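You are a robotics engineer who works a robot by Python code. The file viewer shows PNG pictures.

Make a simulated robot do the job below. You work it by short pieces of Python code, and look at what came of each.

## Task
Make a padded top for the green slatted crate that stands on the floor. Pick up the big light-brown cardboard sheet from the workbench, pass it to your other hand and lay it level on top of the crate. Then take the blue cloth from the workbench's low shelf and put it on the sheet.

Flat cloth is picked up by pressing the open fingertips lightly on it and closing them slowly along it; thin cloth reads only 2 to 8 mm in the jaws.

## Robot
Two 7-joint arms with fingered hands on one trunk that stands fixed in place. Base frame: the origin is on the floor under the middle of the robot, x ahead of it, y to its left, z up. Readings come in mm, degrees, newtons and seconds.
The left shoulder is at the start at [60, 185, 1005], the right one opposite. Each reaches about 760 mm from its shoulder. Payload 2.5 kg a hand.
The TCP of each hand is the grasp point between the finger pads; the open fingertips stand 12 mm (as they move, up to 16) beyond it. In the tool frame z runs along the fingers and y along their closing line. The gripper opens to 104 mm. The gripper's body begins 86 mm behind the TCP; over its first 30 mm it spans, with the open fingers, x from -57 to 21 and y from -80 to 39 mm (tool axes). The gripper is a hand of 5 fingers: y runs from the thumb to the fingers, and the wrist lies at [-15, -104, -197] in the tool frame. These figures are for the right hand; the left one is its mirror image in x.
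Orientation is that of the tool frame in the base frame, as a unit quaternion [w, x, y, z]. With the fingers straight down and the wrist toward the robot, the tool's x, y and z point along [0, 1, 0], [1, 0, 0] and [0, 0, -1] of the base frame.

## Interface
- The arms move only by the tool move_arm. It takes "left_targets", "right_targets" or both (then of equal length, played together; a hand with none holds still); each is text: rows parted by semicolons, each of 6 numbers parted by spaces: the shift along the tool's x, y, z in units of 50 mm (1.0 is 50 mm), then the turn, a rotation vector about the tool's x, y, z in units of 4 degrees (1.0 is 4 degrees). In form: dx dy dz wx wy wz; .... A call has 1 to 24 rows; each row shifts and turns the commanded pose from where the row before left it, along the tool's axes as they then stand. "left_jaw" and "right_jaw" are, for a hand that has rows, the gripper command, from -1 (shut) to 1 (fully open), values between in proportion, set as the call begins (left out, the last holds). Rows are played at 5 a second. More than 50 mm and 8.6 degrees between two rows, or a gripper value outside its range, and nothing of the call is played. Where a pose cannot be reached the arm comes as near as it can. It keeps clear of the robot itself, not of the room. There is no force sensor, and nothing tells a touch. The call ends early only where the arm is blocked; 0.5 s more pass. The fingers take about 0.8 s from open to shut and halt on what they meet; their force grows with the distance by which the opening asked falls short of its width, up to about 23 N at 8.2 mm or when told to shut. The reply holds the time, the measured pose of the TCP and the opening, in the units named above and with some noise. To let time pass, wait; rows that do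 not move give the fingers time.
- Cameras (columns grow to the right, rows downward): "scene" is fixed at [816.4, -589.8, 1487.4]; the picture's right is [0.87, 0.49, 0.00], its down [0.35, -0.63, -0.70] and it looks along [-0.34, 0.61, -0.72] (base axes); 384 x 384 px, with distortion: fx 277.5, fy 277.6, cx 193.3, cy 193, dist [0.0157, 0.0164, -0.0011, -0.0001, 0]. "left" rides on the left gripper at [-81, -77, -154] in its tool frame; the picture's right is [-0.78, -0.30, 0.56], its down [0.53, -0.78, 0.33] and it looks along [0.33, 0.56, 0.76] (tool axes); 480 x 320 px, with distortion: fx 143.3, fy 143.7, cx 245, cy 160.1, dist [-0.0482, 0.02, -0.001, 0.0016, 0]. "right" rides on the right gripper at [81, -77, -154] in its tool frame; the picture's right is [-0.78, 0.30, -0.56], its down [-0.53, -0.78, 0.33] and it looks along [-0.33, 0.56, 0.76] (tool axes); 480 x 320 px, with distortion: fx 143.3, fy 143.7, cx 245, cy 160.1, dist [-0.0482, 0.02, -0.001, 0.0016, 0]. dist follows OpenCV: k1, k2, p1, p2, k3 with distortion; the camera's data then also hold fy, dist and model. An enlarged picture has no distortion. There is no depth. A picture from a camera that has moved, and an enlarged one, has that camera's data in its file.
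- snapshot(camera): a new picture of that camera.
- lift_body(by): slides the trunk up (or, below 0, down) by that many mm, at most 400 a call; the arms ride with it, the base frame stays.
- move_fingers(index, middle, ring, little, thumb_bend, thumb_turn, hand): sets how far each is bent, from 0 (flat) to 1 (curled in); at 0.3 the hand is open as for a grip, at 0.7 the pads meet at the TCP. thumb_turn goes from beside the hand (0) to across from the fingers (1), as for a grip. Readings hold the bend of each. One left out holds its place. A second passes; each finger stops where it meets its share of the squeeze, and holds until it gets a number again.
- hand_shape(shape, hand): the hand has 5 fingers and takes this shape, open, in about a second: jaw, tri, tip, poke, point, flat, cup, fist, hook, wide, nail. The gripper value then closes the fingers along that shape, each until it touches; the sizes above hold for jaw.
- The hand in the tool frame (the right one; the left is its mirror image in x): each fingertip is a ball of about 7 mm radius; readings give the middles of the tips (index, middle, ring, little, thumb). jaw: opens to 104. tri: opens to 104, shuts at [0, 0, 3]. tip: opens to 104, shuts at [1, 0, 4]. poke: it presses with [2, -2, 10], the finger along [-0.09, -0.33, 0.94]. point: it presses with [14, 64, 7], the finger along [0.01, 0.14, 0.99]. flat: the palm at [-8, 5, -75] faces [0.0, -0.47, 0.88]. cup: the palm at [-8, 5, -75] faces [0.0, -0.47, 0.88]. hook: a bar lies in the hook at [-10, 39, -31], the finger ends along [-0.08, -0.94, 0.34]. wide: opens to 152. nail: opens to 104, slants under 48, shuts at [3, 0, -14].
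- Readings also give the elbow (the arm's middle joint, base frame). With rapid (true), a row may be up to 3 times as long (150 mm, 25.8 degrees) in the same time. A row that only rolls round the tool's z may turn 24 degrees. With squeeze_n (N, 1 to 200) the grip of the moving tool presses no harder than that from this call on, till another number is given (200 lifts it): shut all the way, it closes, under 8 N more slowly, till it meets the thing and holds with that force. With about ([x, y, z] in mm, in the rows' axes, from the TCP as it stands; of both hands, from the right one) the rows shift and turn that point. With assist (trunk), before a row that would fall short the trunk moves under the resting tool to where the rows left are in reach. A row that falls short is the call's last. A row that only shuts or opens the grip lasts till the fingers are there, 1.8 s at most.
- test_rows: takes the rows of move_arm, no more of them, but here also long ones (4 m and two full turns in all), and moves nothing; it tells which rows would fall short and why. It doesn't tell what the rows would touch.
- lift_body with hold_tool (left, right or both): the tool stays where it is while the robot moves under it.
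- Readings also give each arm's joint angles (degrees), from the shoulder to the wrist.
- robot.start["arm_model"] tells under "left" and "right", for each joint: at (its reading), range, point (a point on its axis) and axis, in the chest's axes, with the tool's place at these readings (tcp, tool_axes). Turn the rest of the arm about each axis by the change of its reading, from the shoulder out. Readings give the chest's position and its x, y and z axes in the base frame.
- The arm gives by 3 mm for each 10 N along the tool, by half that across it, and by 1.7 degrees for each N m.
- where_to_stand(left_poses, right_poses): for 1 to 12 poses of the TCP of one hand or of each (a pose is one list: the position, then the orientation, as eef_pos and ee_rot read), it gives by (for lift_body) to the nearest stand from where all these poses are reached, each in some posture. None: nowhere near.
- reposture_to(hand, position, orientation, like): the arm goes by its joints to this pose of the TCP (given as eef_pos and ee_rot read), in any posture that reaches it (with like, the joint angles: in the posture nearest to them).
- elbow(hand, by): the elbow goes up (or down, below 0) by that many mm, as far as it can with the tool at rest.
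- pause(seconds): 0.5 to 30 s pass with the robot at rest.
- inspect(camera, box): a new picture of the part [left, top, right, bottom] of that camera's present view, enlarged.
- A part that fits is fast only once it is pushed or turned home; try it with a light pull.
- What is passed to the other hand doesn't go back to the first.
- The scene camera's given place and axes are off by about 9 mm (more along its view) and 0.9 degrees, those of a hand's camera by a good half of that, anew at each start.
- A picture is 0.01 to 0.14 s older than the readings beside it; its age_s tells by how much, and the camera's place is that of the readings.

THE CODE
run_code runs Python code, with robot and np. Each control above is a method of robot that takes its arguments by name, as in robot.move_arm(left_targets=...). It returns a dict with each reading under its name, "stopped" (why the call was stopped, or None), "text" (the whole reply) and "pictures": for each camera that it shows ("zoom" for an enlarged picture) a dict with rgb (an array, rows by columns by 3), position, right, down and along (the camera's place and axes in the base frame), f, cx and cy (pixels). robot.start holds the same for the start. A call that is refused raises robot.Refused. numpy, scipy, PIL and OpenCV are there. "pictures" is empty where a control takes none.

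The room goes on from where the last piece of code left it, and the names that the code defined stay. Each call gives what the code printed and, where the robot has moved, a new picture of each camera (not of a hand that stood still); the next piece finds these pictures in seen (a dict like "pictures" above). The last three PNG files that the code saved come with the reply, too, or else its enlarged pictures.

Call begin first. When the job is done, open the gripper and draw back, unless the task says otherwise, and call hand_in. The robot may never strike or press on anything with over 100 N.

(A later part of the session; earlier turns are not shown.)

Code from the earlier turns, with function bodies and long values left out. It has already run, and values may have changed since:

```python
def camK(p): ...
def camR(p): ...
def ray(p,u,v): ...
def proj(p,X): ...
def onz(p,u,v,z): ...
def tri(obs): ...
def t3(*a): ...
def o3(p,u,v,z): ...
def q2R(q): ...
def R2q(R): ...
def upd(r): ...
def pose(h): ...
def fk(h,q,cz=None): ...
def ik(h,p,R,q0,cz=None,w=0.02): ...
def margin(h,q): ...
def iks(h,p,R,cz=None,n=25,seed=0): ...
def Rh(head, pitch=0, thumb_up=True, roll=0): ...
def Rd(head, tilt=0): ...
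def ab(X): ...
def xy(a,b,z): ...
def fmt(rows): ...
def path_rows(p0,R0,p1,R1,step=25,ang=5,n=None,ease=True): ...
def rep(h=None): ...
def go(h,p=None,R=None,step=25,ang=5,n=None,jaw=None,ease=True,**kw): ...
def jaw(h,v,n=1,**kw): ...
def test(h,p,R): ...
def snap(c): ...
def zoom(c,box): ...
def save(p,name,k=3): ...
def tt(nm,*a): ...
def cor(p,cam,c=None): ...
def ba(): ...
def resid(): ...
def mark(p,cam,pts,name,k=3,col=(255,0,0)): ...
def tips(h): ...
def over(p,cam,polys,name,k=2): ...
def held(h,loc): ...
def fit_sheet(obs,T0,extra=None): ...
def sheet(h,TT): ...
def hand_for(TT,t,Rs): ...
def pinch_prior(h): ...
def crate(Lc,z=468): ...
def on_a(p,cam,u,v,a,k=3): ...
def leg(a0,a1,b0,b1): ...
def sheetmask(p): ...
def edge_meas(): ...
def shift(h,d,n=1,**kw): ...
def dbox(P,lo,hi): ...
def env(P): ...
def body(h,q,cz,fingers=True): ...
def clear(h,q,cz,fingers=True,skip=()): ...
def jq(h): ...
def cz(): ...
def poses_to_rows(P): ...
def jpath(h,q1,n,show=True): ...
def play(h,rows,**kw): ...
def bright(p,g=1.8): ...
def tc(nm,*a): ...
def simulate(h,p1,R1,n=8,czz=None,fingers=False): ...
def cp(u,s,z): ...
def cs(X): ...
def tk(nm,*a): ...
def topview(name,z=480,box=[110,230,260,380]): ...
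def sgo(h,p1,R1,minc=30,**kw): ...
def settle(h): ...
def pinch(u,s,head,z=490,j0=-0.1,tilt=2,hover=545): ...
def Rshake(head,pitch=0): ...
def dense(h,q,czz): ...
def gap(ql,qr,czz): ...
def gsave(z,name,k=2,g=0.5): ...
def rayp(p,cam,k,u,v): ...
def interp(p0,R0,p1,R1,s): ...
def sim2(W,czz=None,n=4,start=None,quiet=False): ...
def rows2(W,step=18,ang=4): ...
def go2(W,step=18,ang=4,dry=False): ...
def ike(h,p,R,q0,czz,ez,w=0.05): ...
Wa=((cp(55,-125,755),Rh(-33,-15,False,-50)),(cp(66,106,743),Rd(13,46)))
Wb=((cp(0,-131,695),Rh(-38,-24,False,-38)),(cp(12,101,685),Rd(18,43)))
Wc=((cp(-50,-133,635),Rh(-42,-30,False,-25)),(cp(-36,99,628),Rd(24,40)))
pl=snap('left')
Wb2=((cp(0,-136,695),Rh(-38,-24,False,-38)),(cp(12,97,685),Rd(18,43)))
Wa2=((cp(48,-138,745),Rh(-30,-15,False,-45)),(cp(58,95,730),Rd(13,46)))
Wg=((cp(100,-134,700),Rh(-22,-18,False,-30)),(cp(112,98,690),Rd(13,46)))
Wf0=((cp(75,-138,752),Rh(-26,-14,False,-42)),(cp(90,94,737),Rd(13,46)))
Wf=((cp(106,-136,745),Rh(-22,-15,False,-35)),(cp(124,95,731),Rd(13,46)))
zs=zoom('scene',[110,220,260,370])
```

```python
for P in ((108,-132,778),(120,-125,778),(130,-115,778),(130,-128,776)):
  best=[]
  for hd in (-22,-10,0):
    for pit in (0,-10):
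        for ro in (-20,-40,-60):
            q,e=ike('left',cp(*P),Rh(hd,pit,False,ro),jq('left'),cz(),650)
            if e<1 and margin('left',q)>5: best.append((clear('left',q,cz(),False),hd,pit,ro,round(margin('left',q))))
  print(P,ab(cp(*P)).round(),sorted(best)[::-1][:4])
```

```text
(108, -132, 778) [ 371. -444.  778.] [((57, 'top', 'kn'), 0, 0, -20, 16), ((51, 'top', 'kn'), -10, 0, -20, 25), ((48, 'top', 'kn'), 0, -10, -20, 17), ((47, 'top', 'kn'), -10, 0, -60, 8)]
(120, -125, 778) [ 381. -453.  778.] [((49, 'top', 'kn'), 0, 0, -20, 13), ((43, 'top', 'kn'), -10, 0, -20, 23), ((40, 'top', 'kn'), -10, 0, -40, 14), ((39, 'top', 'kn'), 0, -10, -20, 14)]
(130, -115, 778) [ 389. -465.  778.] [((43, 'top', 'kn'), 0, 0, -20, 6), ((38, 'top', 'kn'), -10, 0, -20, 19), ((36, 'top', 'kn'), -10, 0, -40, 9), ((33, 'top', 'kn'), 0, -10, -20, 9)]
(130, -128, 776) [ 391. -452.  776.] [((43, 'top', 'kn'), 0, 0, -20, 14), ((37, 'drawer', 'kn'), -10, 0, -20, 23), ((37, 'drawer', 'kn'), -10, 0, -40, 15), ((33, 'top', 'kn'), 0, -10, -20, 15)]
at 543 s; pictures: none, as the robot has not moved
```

```python
Wh=((cp(108,-132,762),Rh(-15,-4,False,-25)),(cp(126,99,748),Rd(13,50)))
Wi=((cp(123,-128,779),Rh(-10,0,False,-20)),(cp(138,103,764),Rd(13,52)))
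_=sim2([Wh,Wi])
go2([Wh,Wi],step=7,ang=3)
r=upd(robot.pause(seconds=0.6))
rep(); print(clear('left',jq('left'),cz(),False)); print([ab(t).round() for t in tips('left')])
zs=zoom('scene',[130,200,280,370]); save(zs,'a.png',2)
```

```text
left [ 108. -132.  762.] (44, 'drawer', 'kn') err 0.0 m 29 [ 40.   6. -64.  84. -80. -64. 125.]
   right [126.  99. 748.] (151, 'top', 'cam') err 0.0 m 62 [ 65.  41. -57.  64.  46.  -9.  20.]
gap (103, 'th', 'cam') dist 232
   left [ 123. -128.  779.] (40, 'top', 'kn') err 0.0 m 27 [ 44.   4. -65.  78. -85. -67. 125.]
   right [138. 103. 764.] (141, 'top', 'cam') err 0.0 m 58 [ 69.  39. -60.  60.  48.  -7.  19.]
gap (100, 'th', 'cam') dist 232
stopped None L [ 122.3 -129.4  777.9] 0.3 R [138.6 104.4 764.9] 0.0 d 235 (102, 'th', 'cam')
left p [589.2 -45.9 777.9] z [0.985, -0.173, -0.001] y [0.06, 0.336, 0.94] w 0.3 q [ 42.8   4.2 -63.9  78.6 -85.7 -65.8 124.4] elb [251.2, 189.0, 668.4]
right p [ 736.3 -228.4  764.9] z [0.766, 0.18, -0.618] y [0.602, 0.139, 0.787] w 0.0 q [ 69.6  39.  -61.   58.9  50.3  -6.2  18.1] elb [272.9, -343.1, 787.2]
chest 858.1 stopped None t 547.5
(40, 'top', 'kn')
[array([ 389., -452.,  786.]), array([ 396., -443.,  780.]), array([ 406., -434.,  770.]), array([ 411., -415.,  765.]), array([ 386., -449.,  774.])]
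at 548 s; pictures: scene, right, left, a.png
```

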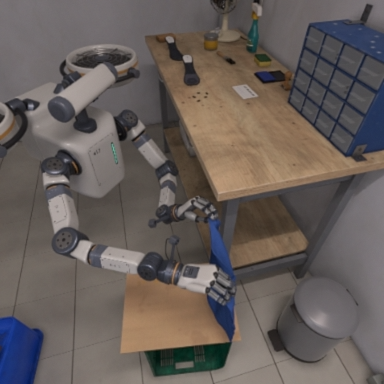

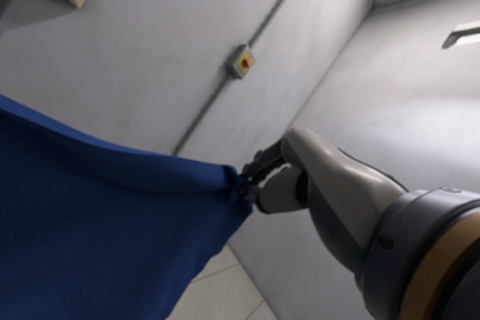

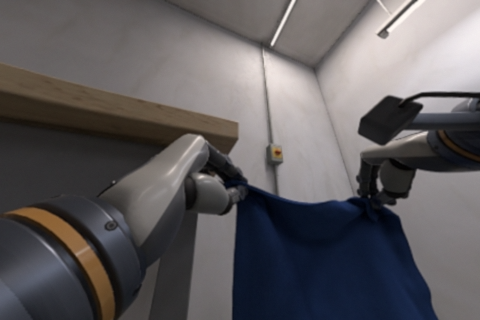

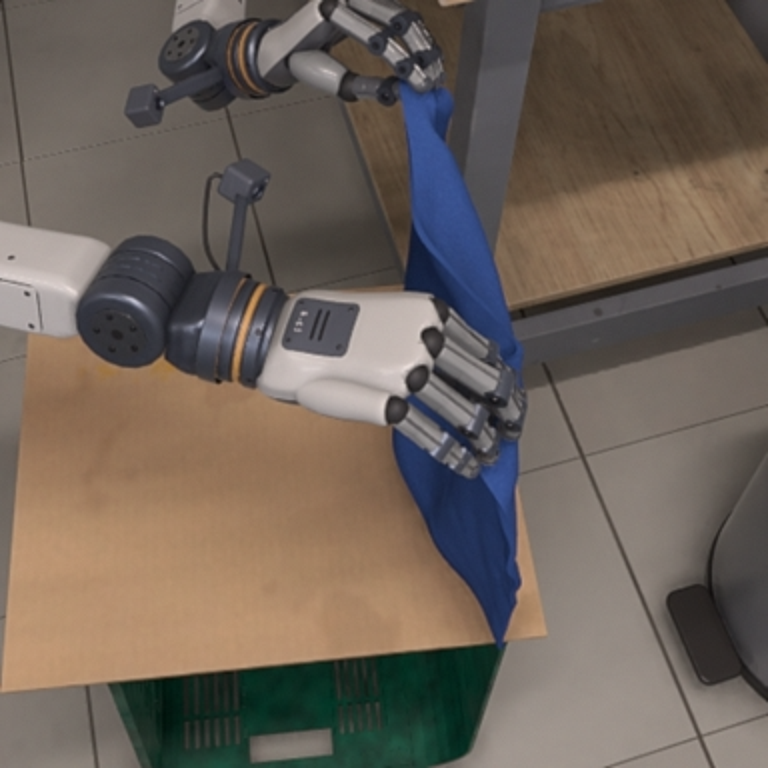

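```python
Wa=((cp(92,-134,752),Rh(-18,-8,False,-25)),(cp(104,98,741),Rd(14,48)))
Wb=((cp(38,-138,695),Rh(-30,-20,False,-22)),(cp(52,95,685),Rd(18,43)))
Wc=((cp(-15,-138,635),Rh(-40,-30,False,-18)),(cp(0,95,628),Rd(24,40)))
_=sim2([Wa,Wb,Wc])
go2([Wa,Wb,Wc],step=12,ang=3)
rep()
zs=zoom('scene',[110,220,260,370]); save(zs,'a.png',2)
topview('b.png')
```

```text
left [  92. -134.  752.] (47, 'top', 'kn') err 0.0 m 28 [ 37.   8. -64.  90. -76. -61. 120.]
   right [104.  98. 741.] (148, 'top', 'cam') err 0.0 m 60 [ 65.  46. -60.  69.  51. -10.  20.]
gap (106, 'th', 'cam') dist 234
   left [  38. -138.  695.] (70, 'drawer', 'kn') err 0.0 m 33 [ 34.  16. -68. 102. -64. -53. 111.]
   right [ 52.  95. 685.] (186, 'top', 'cam') err 0.0 m 58 [ 76.  58. -89.  74.  61.   3.  25.]
gap (121, 'th', 'cam') dist 234
   left [ -15. -138.  635.] (87, 'handle', 'upper') err 0.0 m 40 [ 33.  20. -74. 104. -57. -45. 106.]
   right [ -0.  95. 628.] (154, 'sheet', 'th') err 0.0 m 36 [  82.   61. -111.   71.   49.   21.   42.]
gap (141, 'kn', 'cam') dist 234
stopped None L [ -15.7 -136.8  636.9] 0.3 R [  0.8  94.3 628.1] 0.0 d 232 (150, 'kn', 'cam')
left p [ 471.9 -118.9  636.9] z [0.667, -0.557, -0.495] y [0.56, -0.063, 0.826] w 0.3 q [ 32.6  19.7 -73.7 103.8 -57.3 -44.6 105.7] elb [203.9, 256.2, 642.5]
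right p [ 617.6 -299.   628.1] z [0.585, 0.259, -0.768] y [0.702, 0.314, 0.64] w 0.0 q [  85.7   60.8 -116.6   71.3   54.2   21.5   38.5] elb [205.3, -412.5, 838.8]
chest 858.0 stopped None t 554.6
cloth area frac 0.52156494140625
at 555 s; pictures: scene, right, left, a.png, b.png
```

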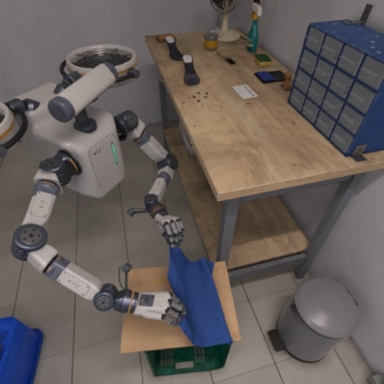

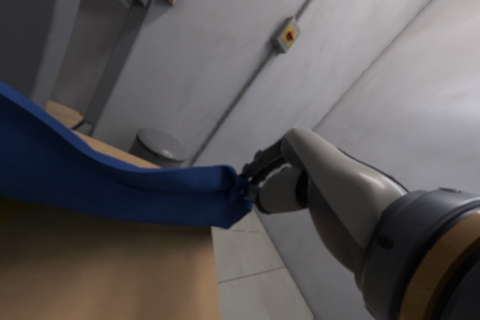

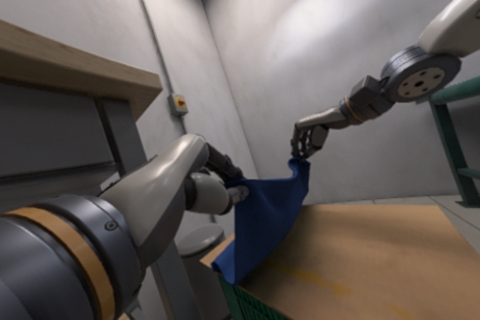

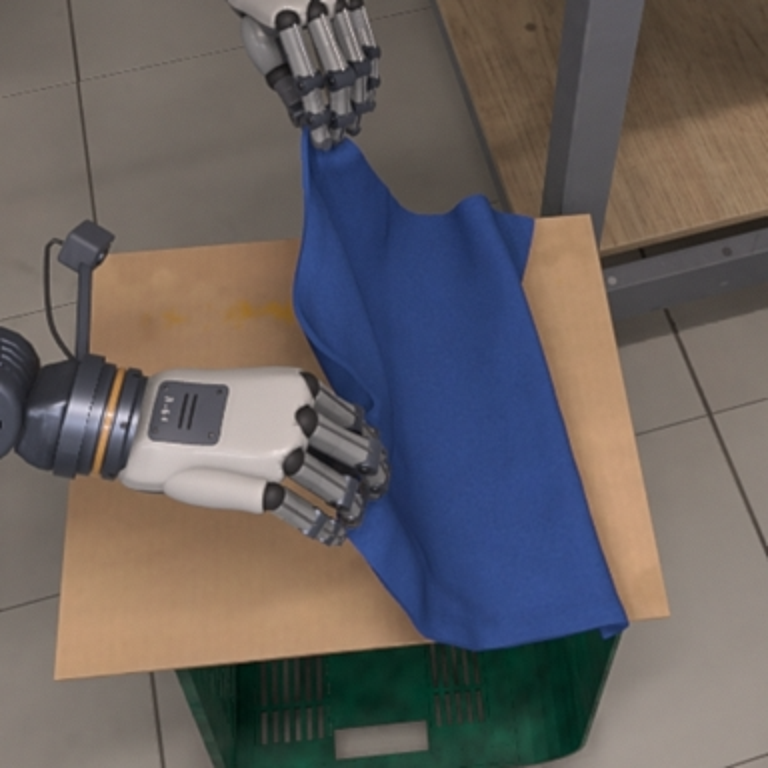

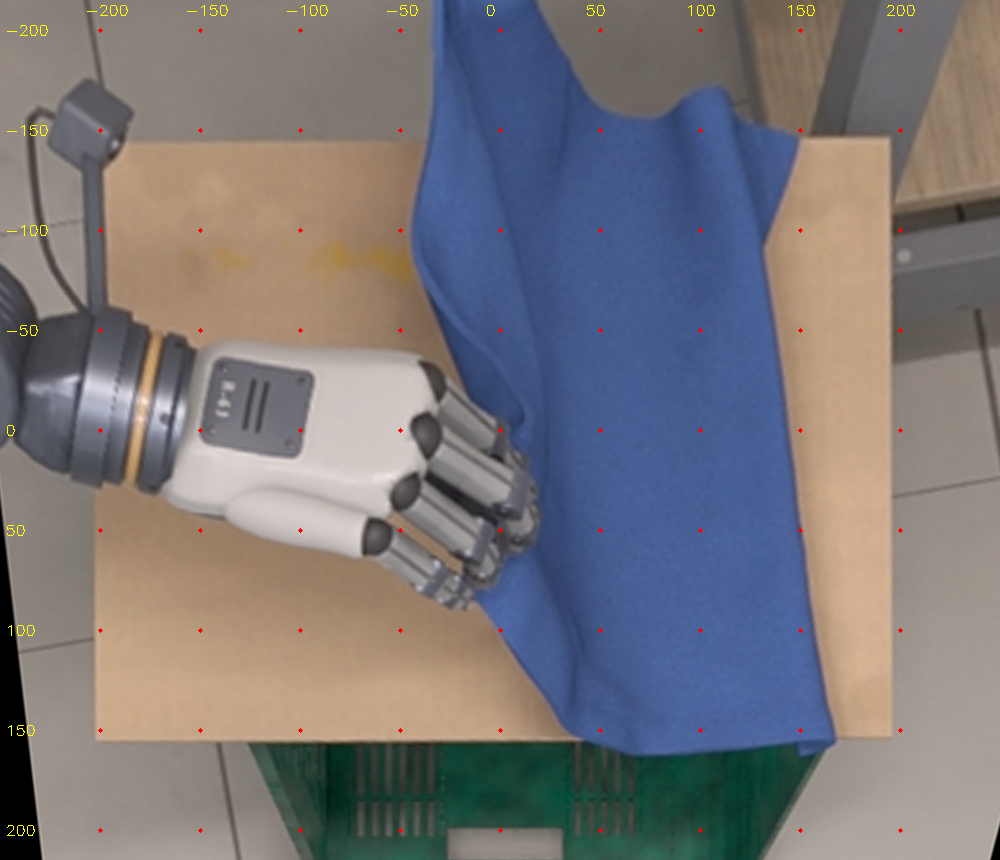

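```python
Wa=((cp(-8,-138,700),Rh(-34,-22,False,-25)),(cp(8,95,690),Rd(18,43)))
Wb=((cp(10,-134,762),Rh(-26,-14,False,-28)),(cp(25,98,748),Rd(14,48)))
_=sim2([Wa,Wb])
go2([Wa,Wb],step=12,ang=3)
rep()
zs=zoom('scene',[110,220,260,370]); save(zs,'a.png',2)
```

```text
left [  -8. -138.  700.] (95, 'handle', 'upper') err 0.0 m 36 [ 31.  14. -70. 108. -60. -55. 105.]
   right [  8.  95. 690.] (169, 'sheet', 'th') err 0.0 m 33 [ 78.  67. -94.  82.  67.   5.  20.]
gap (139, 'kn', 'cam') dist 234
   left [  10. -134.  762.] (104, 'top', 'kn') err 0.0 m 29 [ 33.   6. -66. 106. -66. -63. 104.]
   right [ 25.  98. 748.] (225, 'sheet', 'th') err 0.0 m 58 [ 55.  63. -53.  86.  50. -10.  25.]
gap (117, 'th', 'cam') dist 234
stopped None L [  12.8 -133.7  761.3] 0.3 R [ 22.5  99.1 747.9] 0.0 d 233 (118, 'th', 'cam')
left p [ 497.  -105.1  761.3] z [0.87, -0.428, -0.245] y [0.401, 0.326, 0.856] w 0.3 q [ 33.6   6.3 -66.5 105.9 -65.2 -62.9 104.1] elb [216.4, 197.5, 635.2]
right p [ 638.2 -290.5  747.9] z [0.721, 0.183, -0.669] y [0.649, 0.158, 0.744] w 0.0 q [ 50.7  61.1 -46.1  86.6  56.  -12.1  15.7] elb [177.0, -412.6, 776.5]
chest 857.9 stopped None t 557.7
at 558 s; pictures: scene, right, left, a.png
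```

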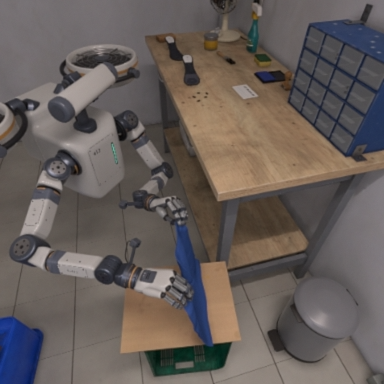

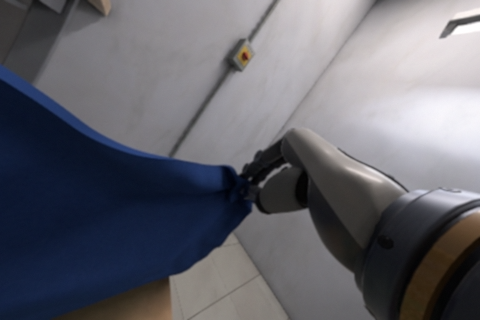

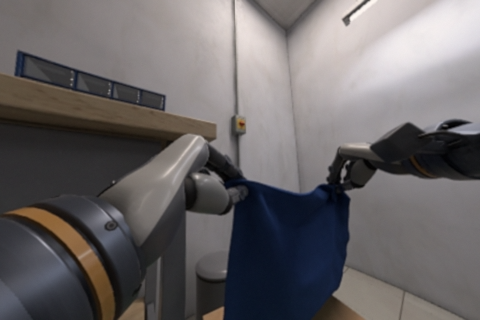

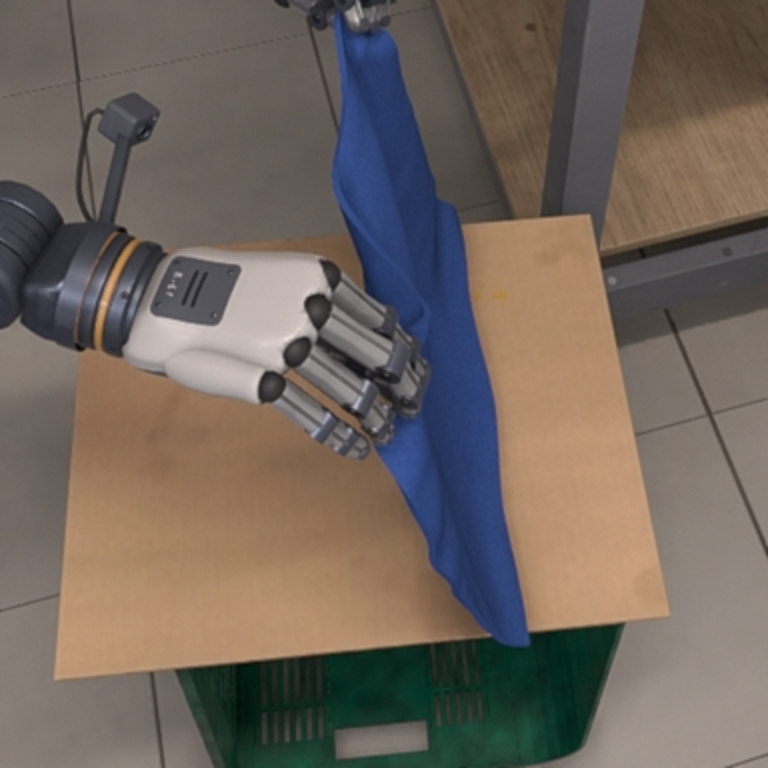

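```python
RLa=Rh(-18,-8,False,-25);RRa=Rd(14,48)
def Wp(u,ds,z,RLx=None,RRx=None,du=14,dz=-13): return ((cp(u,-134+ds,z),RLa if RLx is None else RLx),(cp(u+du,98+ds,z+dz),RRa if RRx is None else RRx))
Ws=[Wp(60,0,748),Wp(85,0,745),Wp(100,45,745)]
_=sim2(Ws+[Wp(110,-5,745)])
go2(Ws,step=10,ang=3)
zs=zoom('scene',[110,220,260,370]); save(zs,'a.png',2)
go2([Wp(108,-6,745)],step=10,ang=3)
zs=zoom('scene',[110,220,260,370]); save(zs,'b.png',2)
```

```text
left [  60. -134.  748.] (92, 'top', 'kn') err 0.0 m 29 [ 36.   6. -67.  93. -78. -65. 117.]
   right [ 74.  98. 735.] (196, 'top', 'cam') err 0.0 m 60 [ 56.  50. -49.  76.  54. -12.  12.]
gap (113, 'th', 'cam') dist 233
   left [  85. -134.  745.] (68, 'drawer', 'kn') err 0.0 m 30 [ 37.   8. -66.  90. -77. -63. 121.]
   right [ 99.  98. 732.] (177, 'top', 'cam') err 0.0 m 68 [ 60.  45. -52.  70.  55. -11.  10.]
gap (113, 'th', 'cam') dist 233
   left [100. -89. 745.] (62, 'drawer', 'kn') err 0.0 m 23 [ 43.   0. -65.  75. -78. -61. 127.]
   right [114. 143. 732.] (180, 'top', 'cam') err 0.1 m 45 [ 63.  35. -41.  47. 102. -18. -49.]
gap (113, 'th', 'cam') dist 233
   left [ 110. -139.  745.] (43, 'drawer', 'kn') err 0.0 m 26 [ 39.  10. -64.  89. -76. -61. 123.]
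   right [124.  93. 732.] (155, 'top', 'cam') err 0.0 m 50 [ 57.  36. -40.  64.  59. -16.  -5.]
gap (113, 'th', 'cam') dist 233
stopped None L [ 98.9 -89.  745.1] 0.3 R [114.7 141.5 731.3] 0.0 d 231 (109, 'th', 'cam')
stopped None L [ 107.7 -140.7  744.4] 0.3 R [123.4  93.5 732.7] 0.0 d 235 (113, 'th', 'cam')
at 564 s; pictures: scene, right, left, a.png, b.png
```

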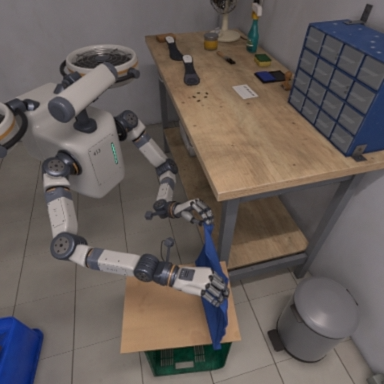

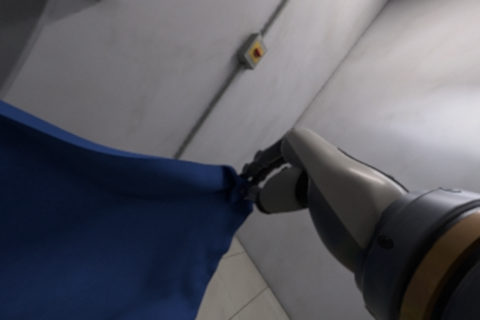

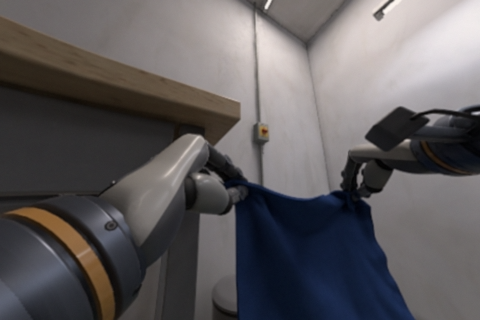

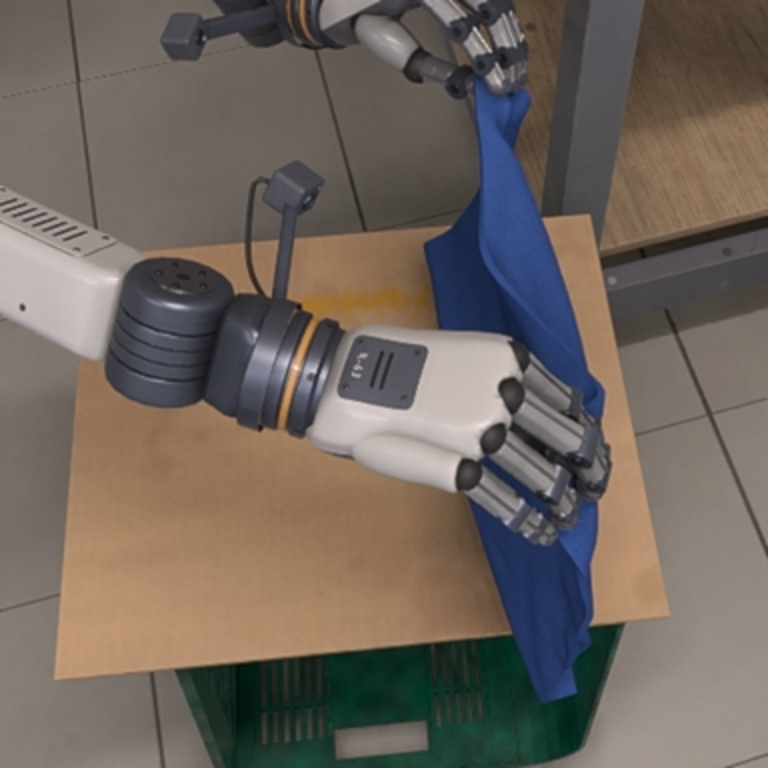

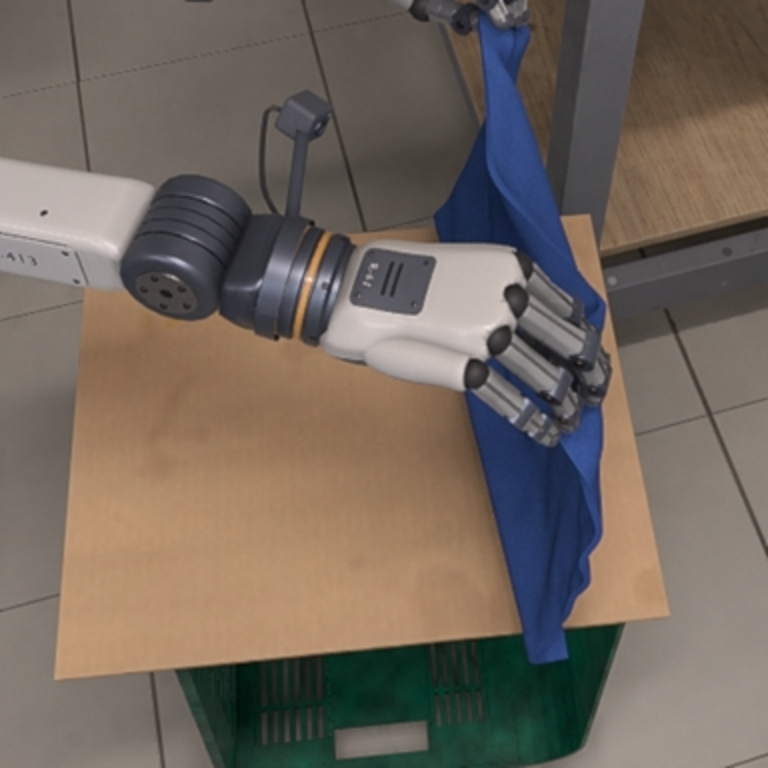

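```python
Ws=[Wp(118,25,750,du=5,dz=-15),Wp(135,62,750,du=0,dz=-15),Wp(122,25,750,du=5,dz=-15),Wp(112,-5,750,du=10,dz=-15)]
_=sim2(Ws)
for k in range(2):
    go2(Ws,step=12,ang=3)
    print(clear('left',jq('left'),cz(),False))
    zs=zoom('scene',[110,220,260,370]); save(zs,'ab'[k]+'.png',2)
```

```text
left [ 118. -109.  750.] (40, 'drawer', 'kn') err 0.0 m 28 [ 42.   5. -63.  80. -77. -59. 126.]
   right [123. 123. 735.] (160, 'top', 'cam') err 0.0 m 51 [ 66.  38. -53.  53.  93. -12. -31.]
gap (114, 'th', 'cam') dist 234
   left [135. -72. 750.] (36, 'drawer', 'kn') err 0.0 m 21 [ 48.  -2. -64.  65. -78. -57. 133.]
   right [135. 160. 735.] (175, 'top', 'cam') err 0.0 m 20 [ 72.  23. -31.  22. 111. -26. -75.]
gap (116, 'th', 'cam') dist 233
   left [ 122. -109.  750.] (34, 'drawer', 'kn') err 0.0 m 23 [ 43.   5. -63.  79. -76. -58. 126.]
   right [127. 123. 735.] (169, 'top', 'cam') err 0.0 m 31 [ 66.  36. -51.  52.  93. -12. -33.]
gap (116, 'th', 'cam') dist 233
   left [ 112. -139.  750.] (37, 'drawer', 'kn') err 0.0 m 29 [ 39.  10. -63.  89. -75. -60. 122.]
   right [122.  93. 735.] (156, 'top', 'cam') err 0.0 m 54 [ 58.  38. -43.  65.  58. -16.  -2.]
gap (114, 'th', 'cam') dist 233
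stopped None L [ 109.7 -139.2  751.3] 0.3 R [123.   92.6 736.2] 0.0 d 233 (114, 'th', 'cam')
(43, 'drawer', 'kn')
stopped None L [ 113.1 -139.4  749.6] 0.3 R [120.9  95.2 732.1] 0.0 d 235 (115, 'th', 'cam')
(38, 'drawer', 'kn')
at 571 s; pictures: scene, left, a.png, b.png
```

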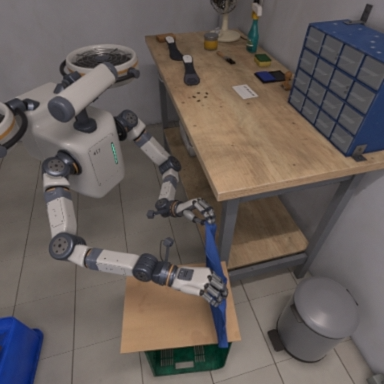

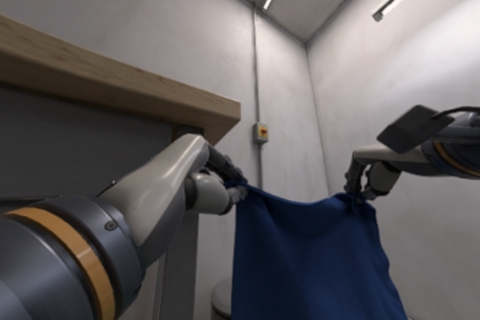

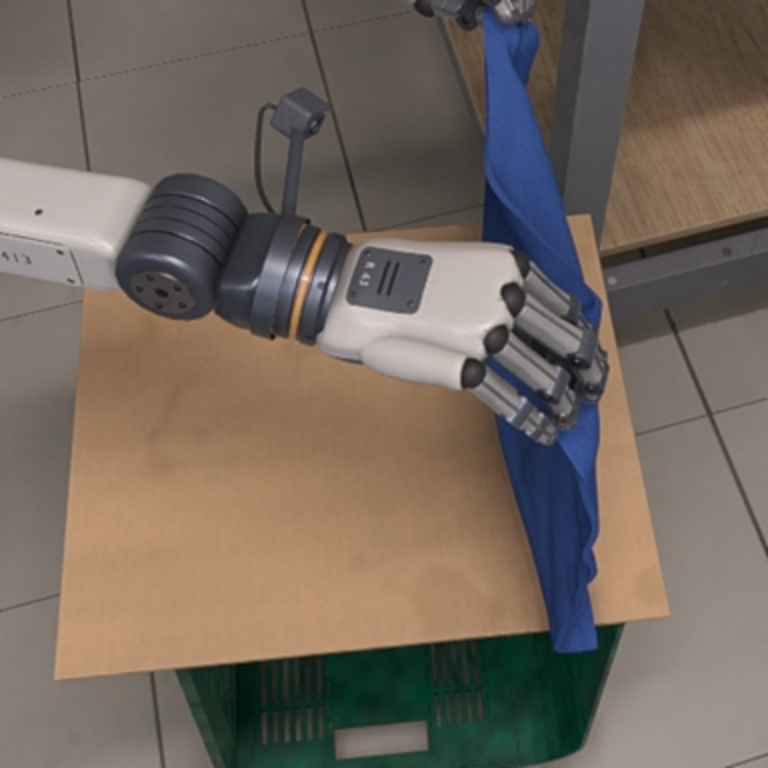

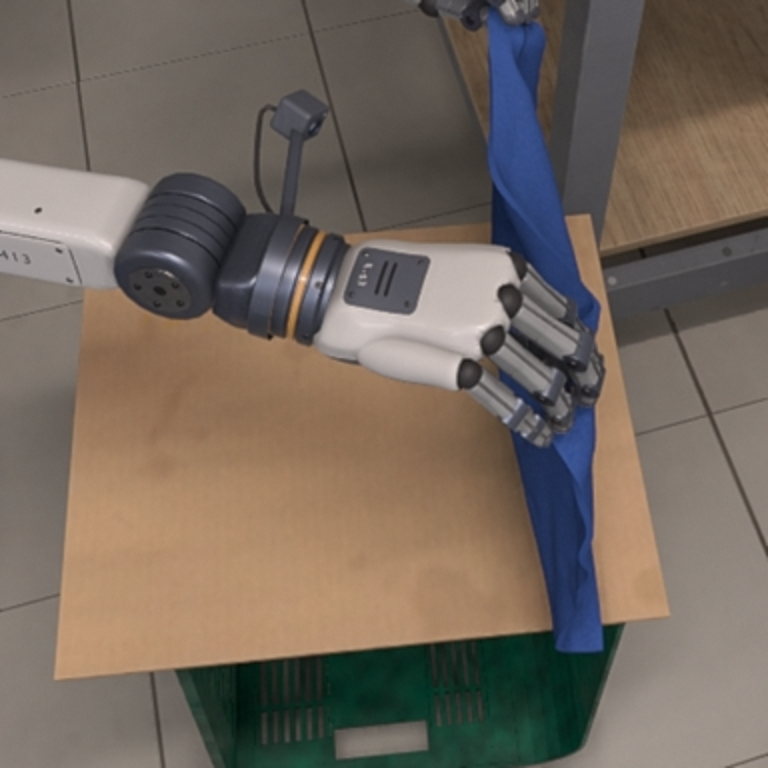

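```python
Wa=((cp(82,-138,717),Rh(-22,-12,False,-25)),(cp(97,95,704),Rd(16,46)))
Wb=((cp(32,-136,667),Rh(-32,-22,False,-20)),(cp(48,96,657),Rd(20,42)))
Wc=((cp(-15,-135,620),Rh(-40,-30,False,-15)),(cp(2,97,614),Rd(24,38)))
_=sim2([Wa,Wb,Wc])
go2([Wa,Wb,Wc],step=12,ang=3)
rep()
zs=zoom('scene',[110,220,260,370]); save(zs,'a.png',2)
topview('b.png')
```

```text
left [  82. -138.  717.] (45, 'drawer', 'kn') err 0.0 m 35 [ 38.  13. -69.  92. -72. -62. 123.]
   right [ 97.  95. 704.] (167, 'top', 'cam') err 0.0 m 63 [ 65.  48. -66.  67.  71.  -5.   2.]
gap (117, 'th', 'cam') dist 235
   left [  32. -136.  667.] (74, 'drawer', 'kn') err 0.0 m 37 [ 37.  18. -75.  99. -65. -53. 116.]
   right [ 48.  96. 657.] (180, 'sheet', 'th') err 0.1 m 58 [ 47.  49. -44.  69. 106. -16. -46.]
gap (130, 'th', 'cam') dist 234
   left [ -15. -135.  620.] (76, 'handle', 'upper') err 0.0 m 42 [ 37.  21. -80. 100. -61. -46. 112.]
   right [  2.  97. 614.] (142, 'sheet', 'th') err 0.0 m 48 [ 37.  51. -33.  68. 116. -26. -62.]
gap (142, 'kn', 'cam') dist 233
stopped None L [ -14.7 -133.7  619.3] 0.3 R [  0.7  97.  614.2] 0.0 d 231 (146, 'kn', 'cam')
left p [ 474.5 -120.9  619.3] z [0.665, -0.554, -0.501] y [0.538, -0.111, 0.836] w 0.3 q [ 37.4  20.5 -80.  100.3 -59.9 -45.9 111.5] elb [221.1, 261.2, 653.0]
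right p [ 619.1 -301.2  614.2] z [0.562, 0.254, -0.787] y [0.722, 0.314, 0.616] w 0.0 q [  86.9   58.8 -120.6   69.3   56.2   22.2   39. ] elb [212.9, -407.2, 839.5]
chest 857.6 stopped None t 575.9
cloth area frac 0.57845703125
at 576 s; pictures: scene, right, left, a.png, b.png
```

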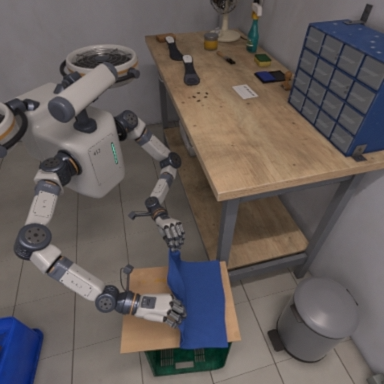

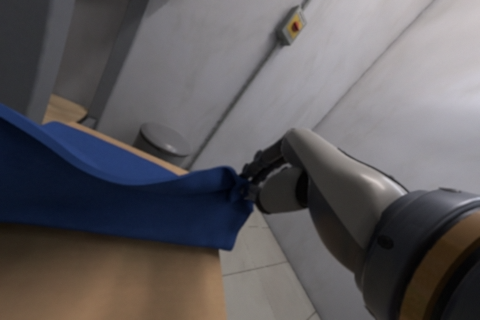

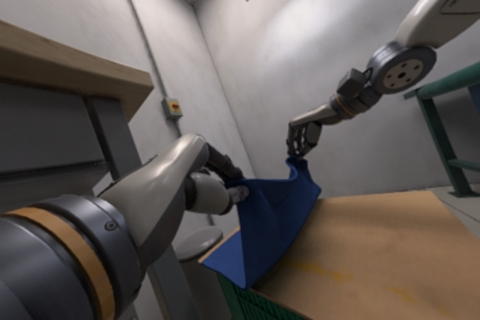

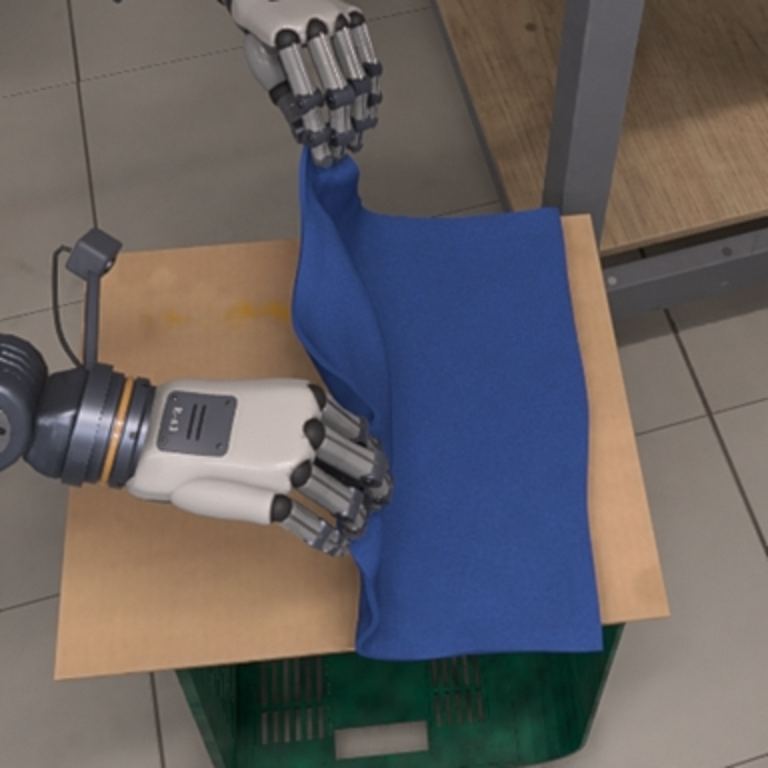

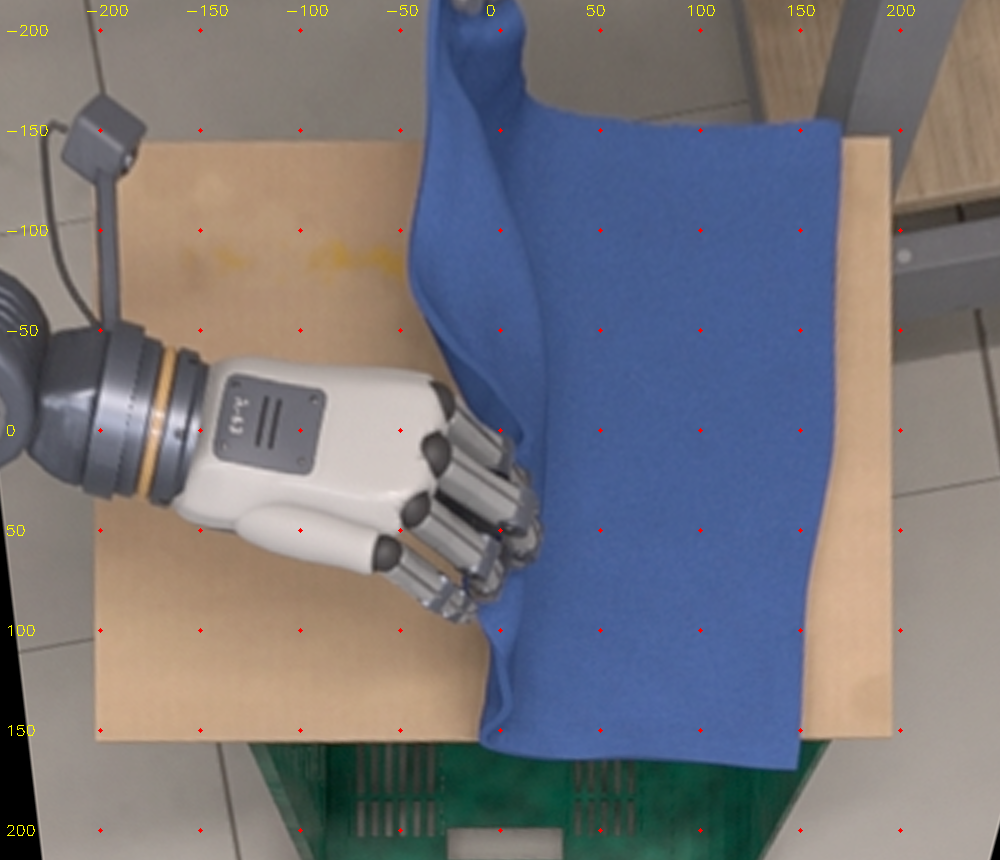

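```python
Wa=((cp(-66,-135,567),Rh(-43,-36,False,-8)),(cp(-56,97,564),Rd(27,37)))
Wb=((cp(-104,-134,526),Rd(-45,50)),(cp(-102,98,525),Rd(30,36)))
Wc=((cp(-123,-133,504),Rd(-45,50)),(cp(-124,99,504),Rd(30,36)))
_=sim2([Wa,Wb,Wc])
go2([Wa,Wb,Wc],step=10,ang=3)
rep()
for h in('left','right'): print([cs(t).round() for t in tips(h)])
zs=zoom('scene',[110,230,260,380]); save(zs,'a.png',2)
topview('b.png')
```

```text
left [ -66. -135.  567.] (79, 'handle', 'upper') err 0.0 m 42 [ 36.  19. -86.  97. -62. -43. 108.]
   right [-56.  97. 564.] (93, 'sheet', 'th') err 0.0 m 23 [  80.   62. -124.   65.   53.   35.   39.]
gap (149, 'kn', 'cam') dist 232
   left [-104. -134.  526.] (56, 'sheet', 'th') err 0.0 m 39 [ 36.  16. -91.  92. -64. -39. 106.]
   right [-102.   98.  525.] (55, 'sheet', 'th') err 0.0 m 20 [  73.   62. -127.   57.   51.   46.   41.]
gap (156, 'kn', 'cam') dist 232
   left [-123. -133.  504.] (39, 'sheet', 'th') err 0.0 m 36 [ 33.  13. -93.  87. -70. -40. 109.]
   right [-124.   99.  504.] (34, 'sheet', 'th') err 0.0 m 20 [  68.   61. -126.   53.   53.   51.   39.]
gap (163, 'kn', 'cam') dist 232
stopped None L [-122.3 -133.   504.7] 0.3 R [-124.7   97.2  505.9] 0.0 d 230 (162, 'kn', 'cam')
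left p [ 386.6 -183.1  504.7] z [0.541, -0.539, -0.645] y [0.459, -0.454, 0.764] w 0.3 q [ 32.2  13.1 -91.6  87.9 -69.1 -39.4 107.9] elb [202.6, 227.6, 628.9]
right p [ 516.4 -373.2  505.9] z [0.512, 0.291, -0.808] y [0.699, 0.406, 0.589] w 0.0 q [  67.6   62.4 -123.7   55.1   51.5   49.3   38.9] elb [185.0, -417.2, 793.4]
chest 857.8 stopped None t 580.9
[array([-122., -122.,  509.]), array([-110., -130.,  506.]), array([ -95., -137.,  506.]), array([ -82., -149.,  514.]), array([-122., -134.,  500.])]
[array([-114.,   90.,  507.]), array([-116.,  109.,  507.]), array([-127.,  125.,  504.]), array([-134.,  139.,  517.]), array([-127.,   98.,  503.])]
cloth area frac 0.89836181640625
at 581 s; pictures: scene, right, left, a.png, b.png
```

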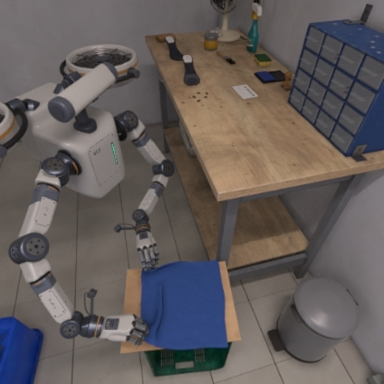

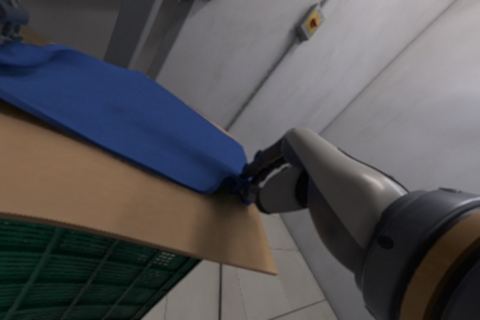

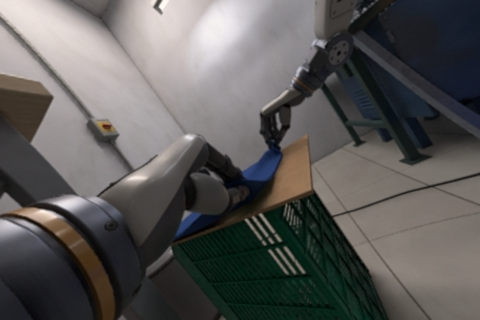

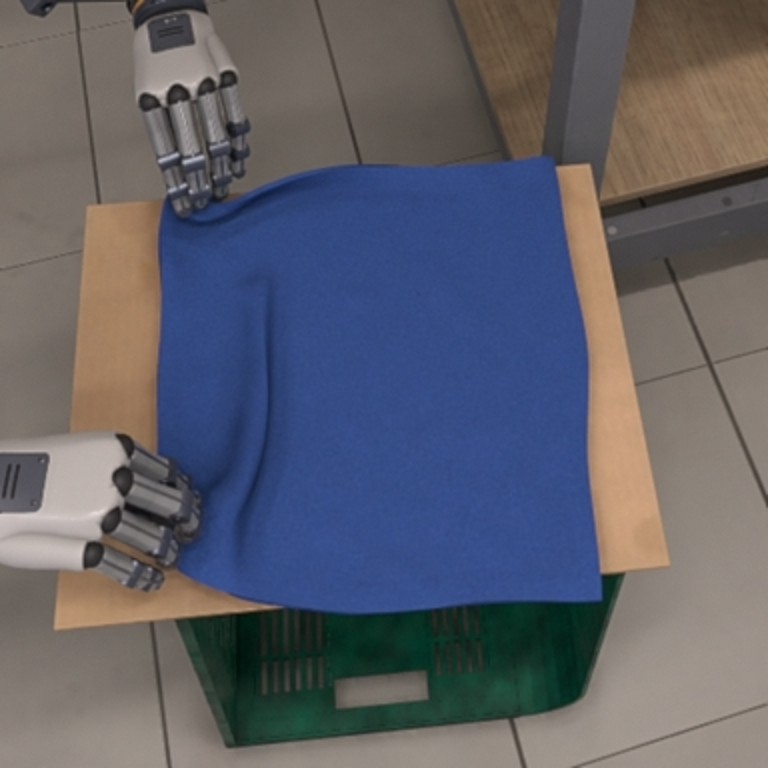

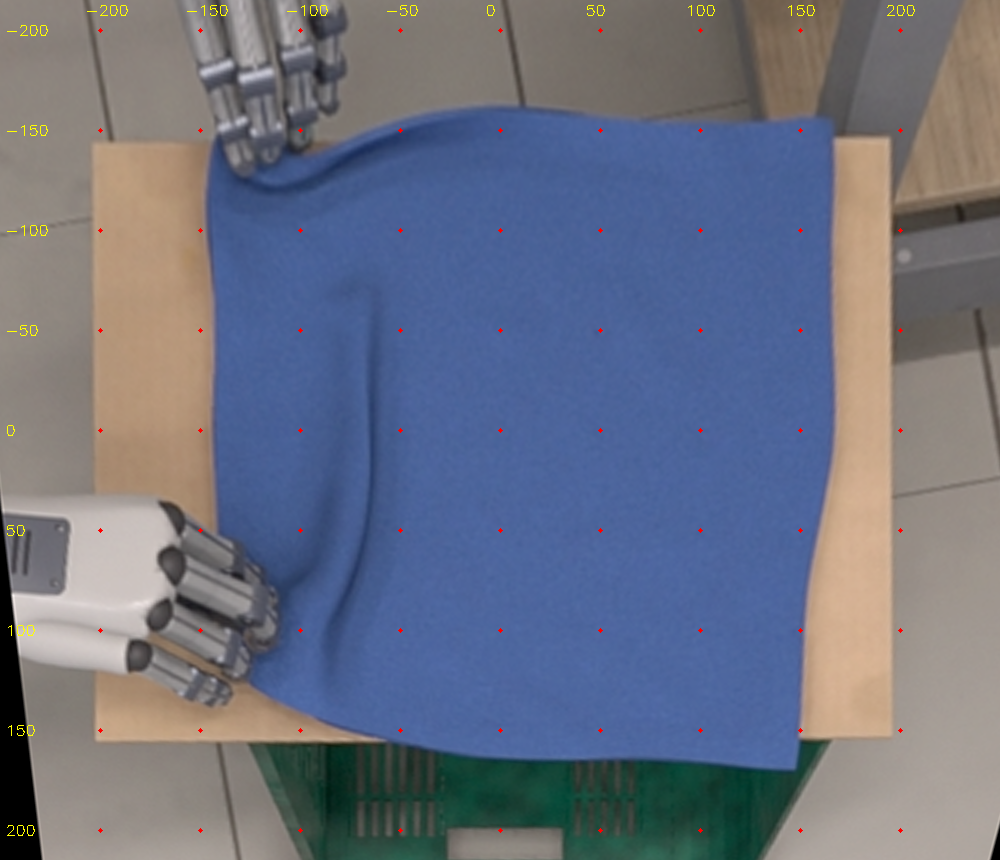

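```python
go2([((cp(-128,-134,504),Rd(-45,50)),(cp(-141,104,503),Rd(30,36)))],step=5)
zs=zoom('scene',[110,230,260,380]); save(zs,'a.png',2)
z0='0 0 0 0 0 0; 0 0 0 0 0 0; 0 0 0 0 0 0; 0 0 0 0 0 0'
r=upd(robot.move_arm(left_targets=z0,right_targets=z0,left_jaw=-0.6,right_jaw=-0.5))
rep()
for h in('left','right'): print([cs(t).round() for t in tips(h)])
topview('b.png')
zr=zoom('right',[170,110,330,250]); gsave(zr,'c.png',2,0.6)
```

```text
stopped None L [-127.5 -133.1  504.5] 0.3 R [-139.7  103.5  503.1] 0.0 d 237 (174, 'kn', 'cam')
left p [ 382.4 -185.8  504.4] z [0.545, -0.544, -0.639] y [0.448, -0.456, 0.769] w 19.1 q [ 32.8  12.8 -93.3  87.8 -69.9 -40.6 108.9] elb [204.6, 228.3, 630.4]
right p [ 507.7 -386.7  503. ] z [0.51, 0.29, -0.81] y [0.701, 0.406, 0.587] w 25.2 q [  66.1   63.  -123.9   52.6   50.9   52.3   40.1] elb [182.1, -421.1, 791.3]
chest 857.5 stopped None t 583.6
[array([-132., -118.,  515.]), array([-114., -120.,  516.]), array([ -98., -126.,  518.]), array([ -85., -137.,  528.]), array([-129., -143.,  488.])]
[array([-120.,   98.,  511.]), array([-122.,  116.,  512.]), array([-125.,  133.,  515.]), array([-133.,  147.,  527.]), array([-155.,  102.,  488.])]
cloth area frac 0.91670166015625
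at 584 s; pictures: scene, right, left, a.png, b.png, c.png
```

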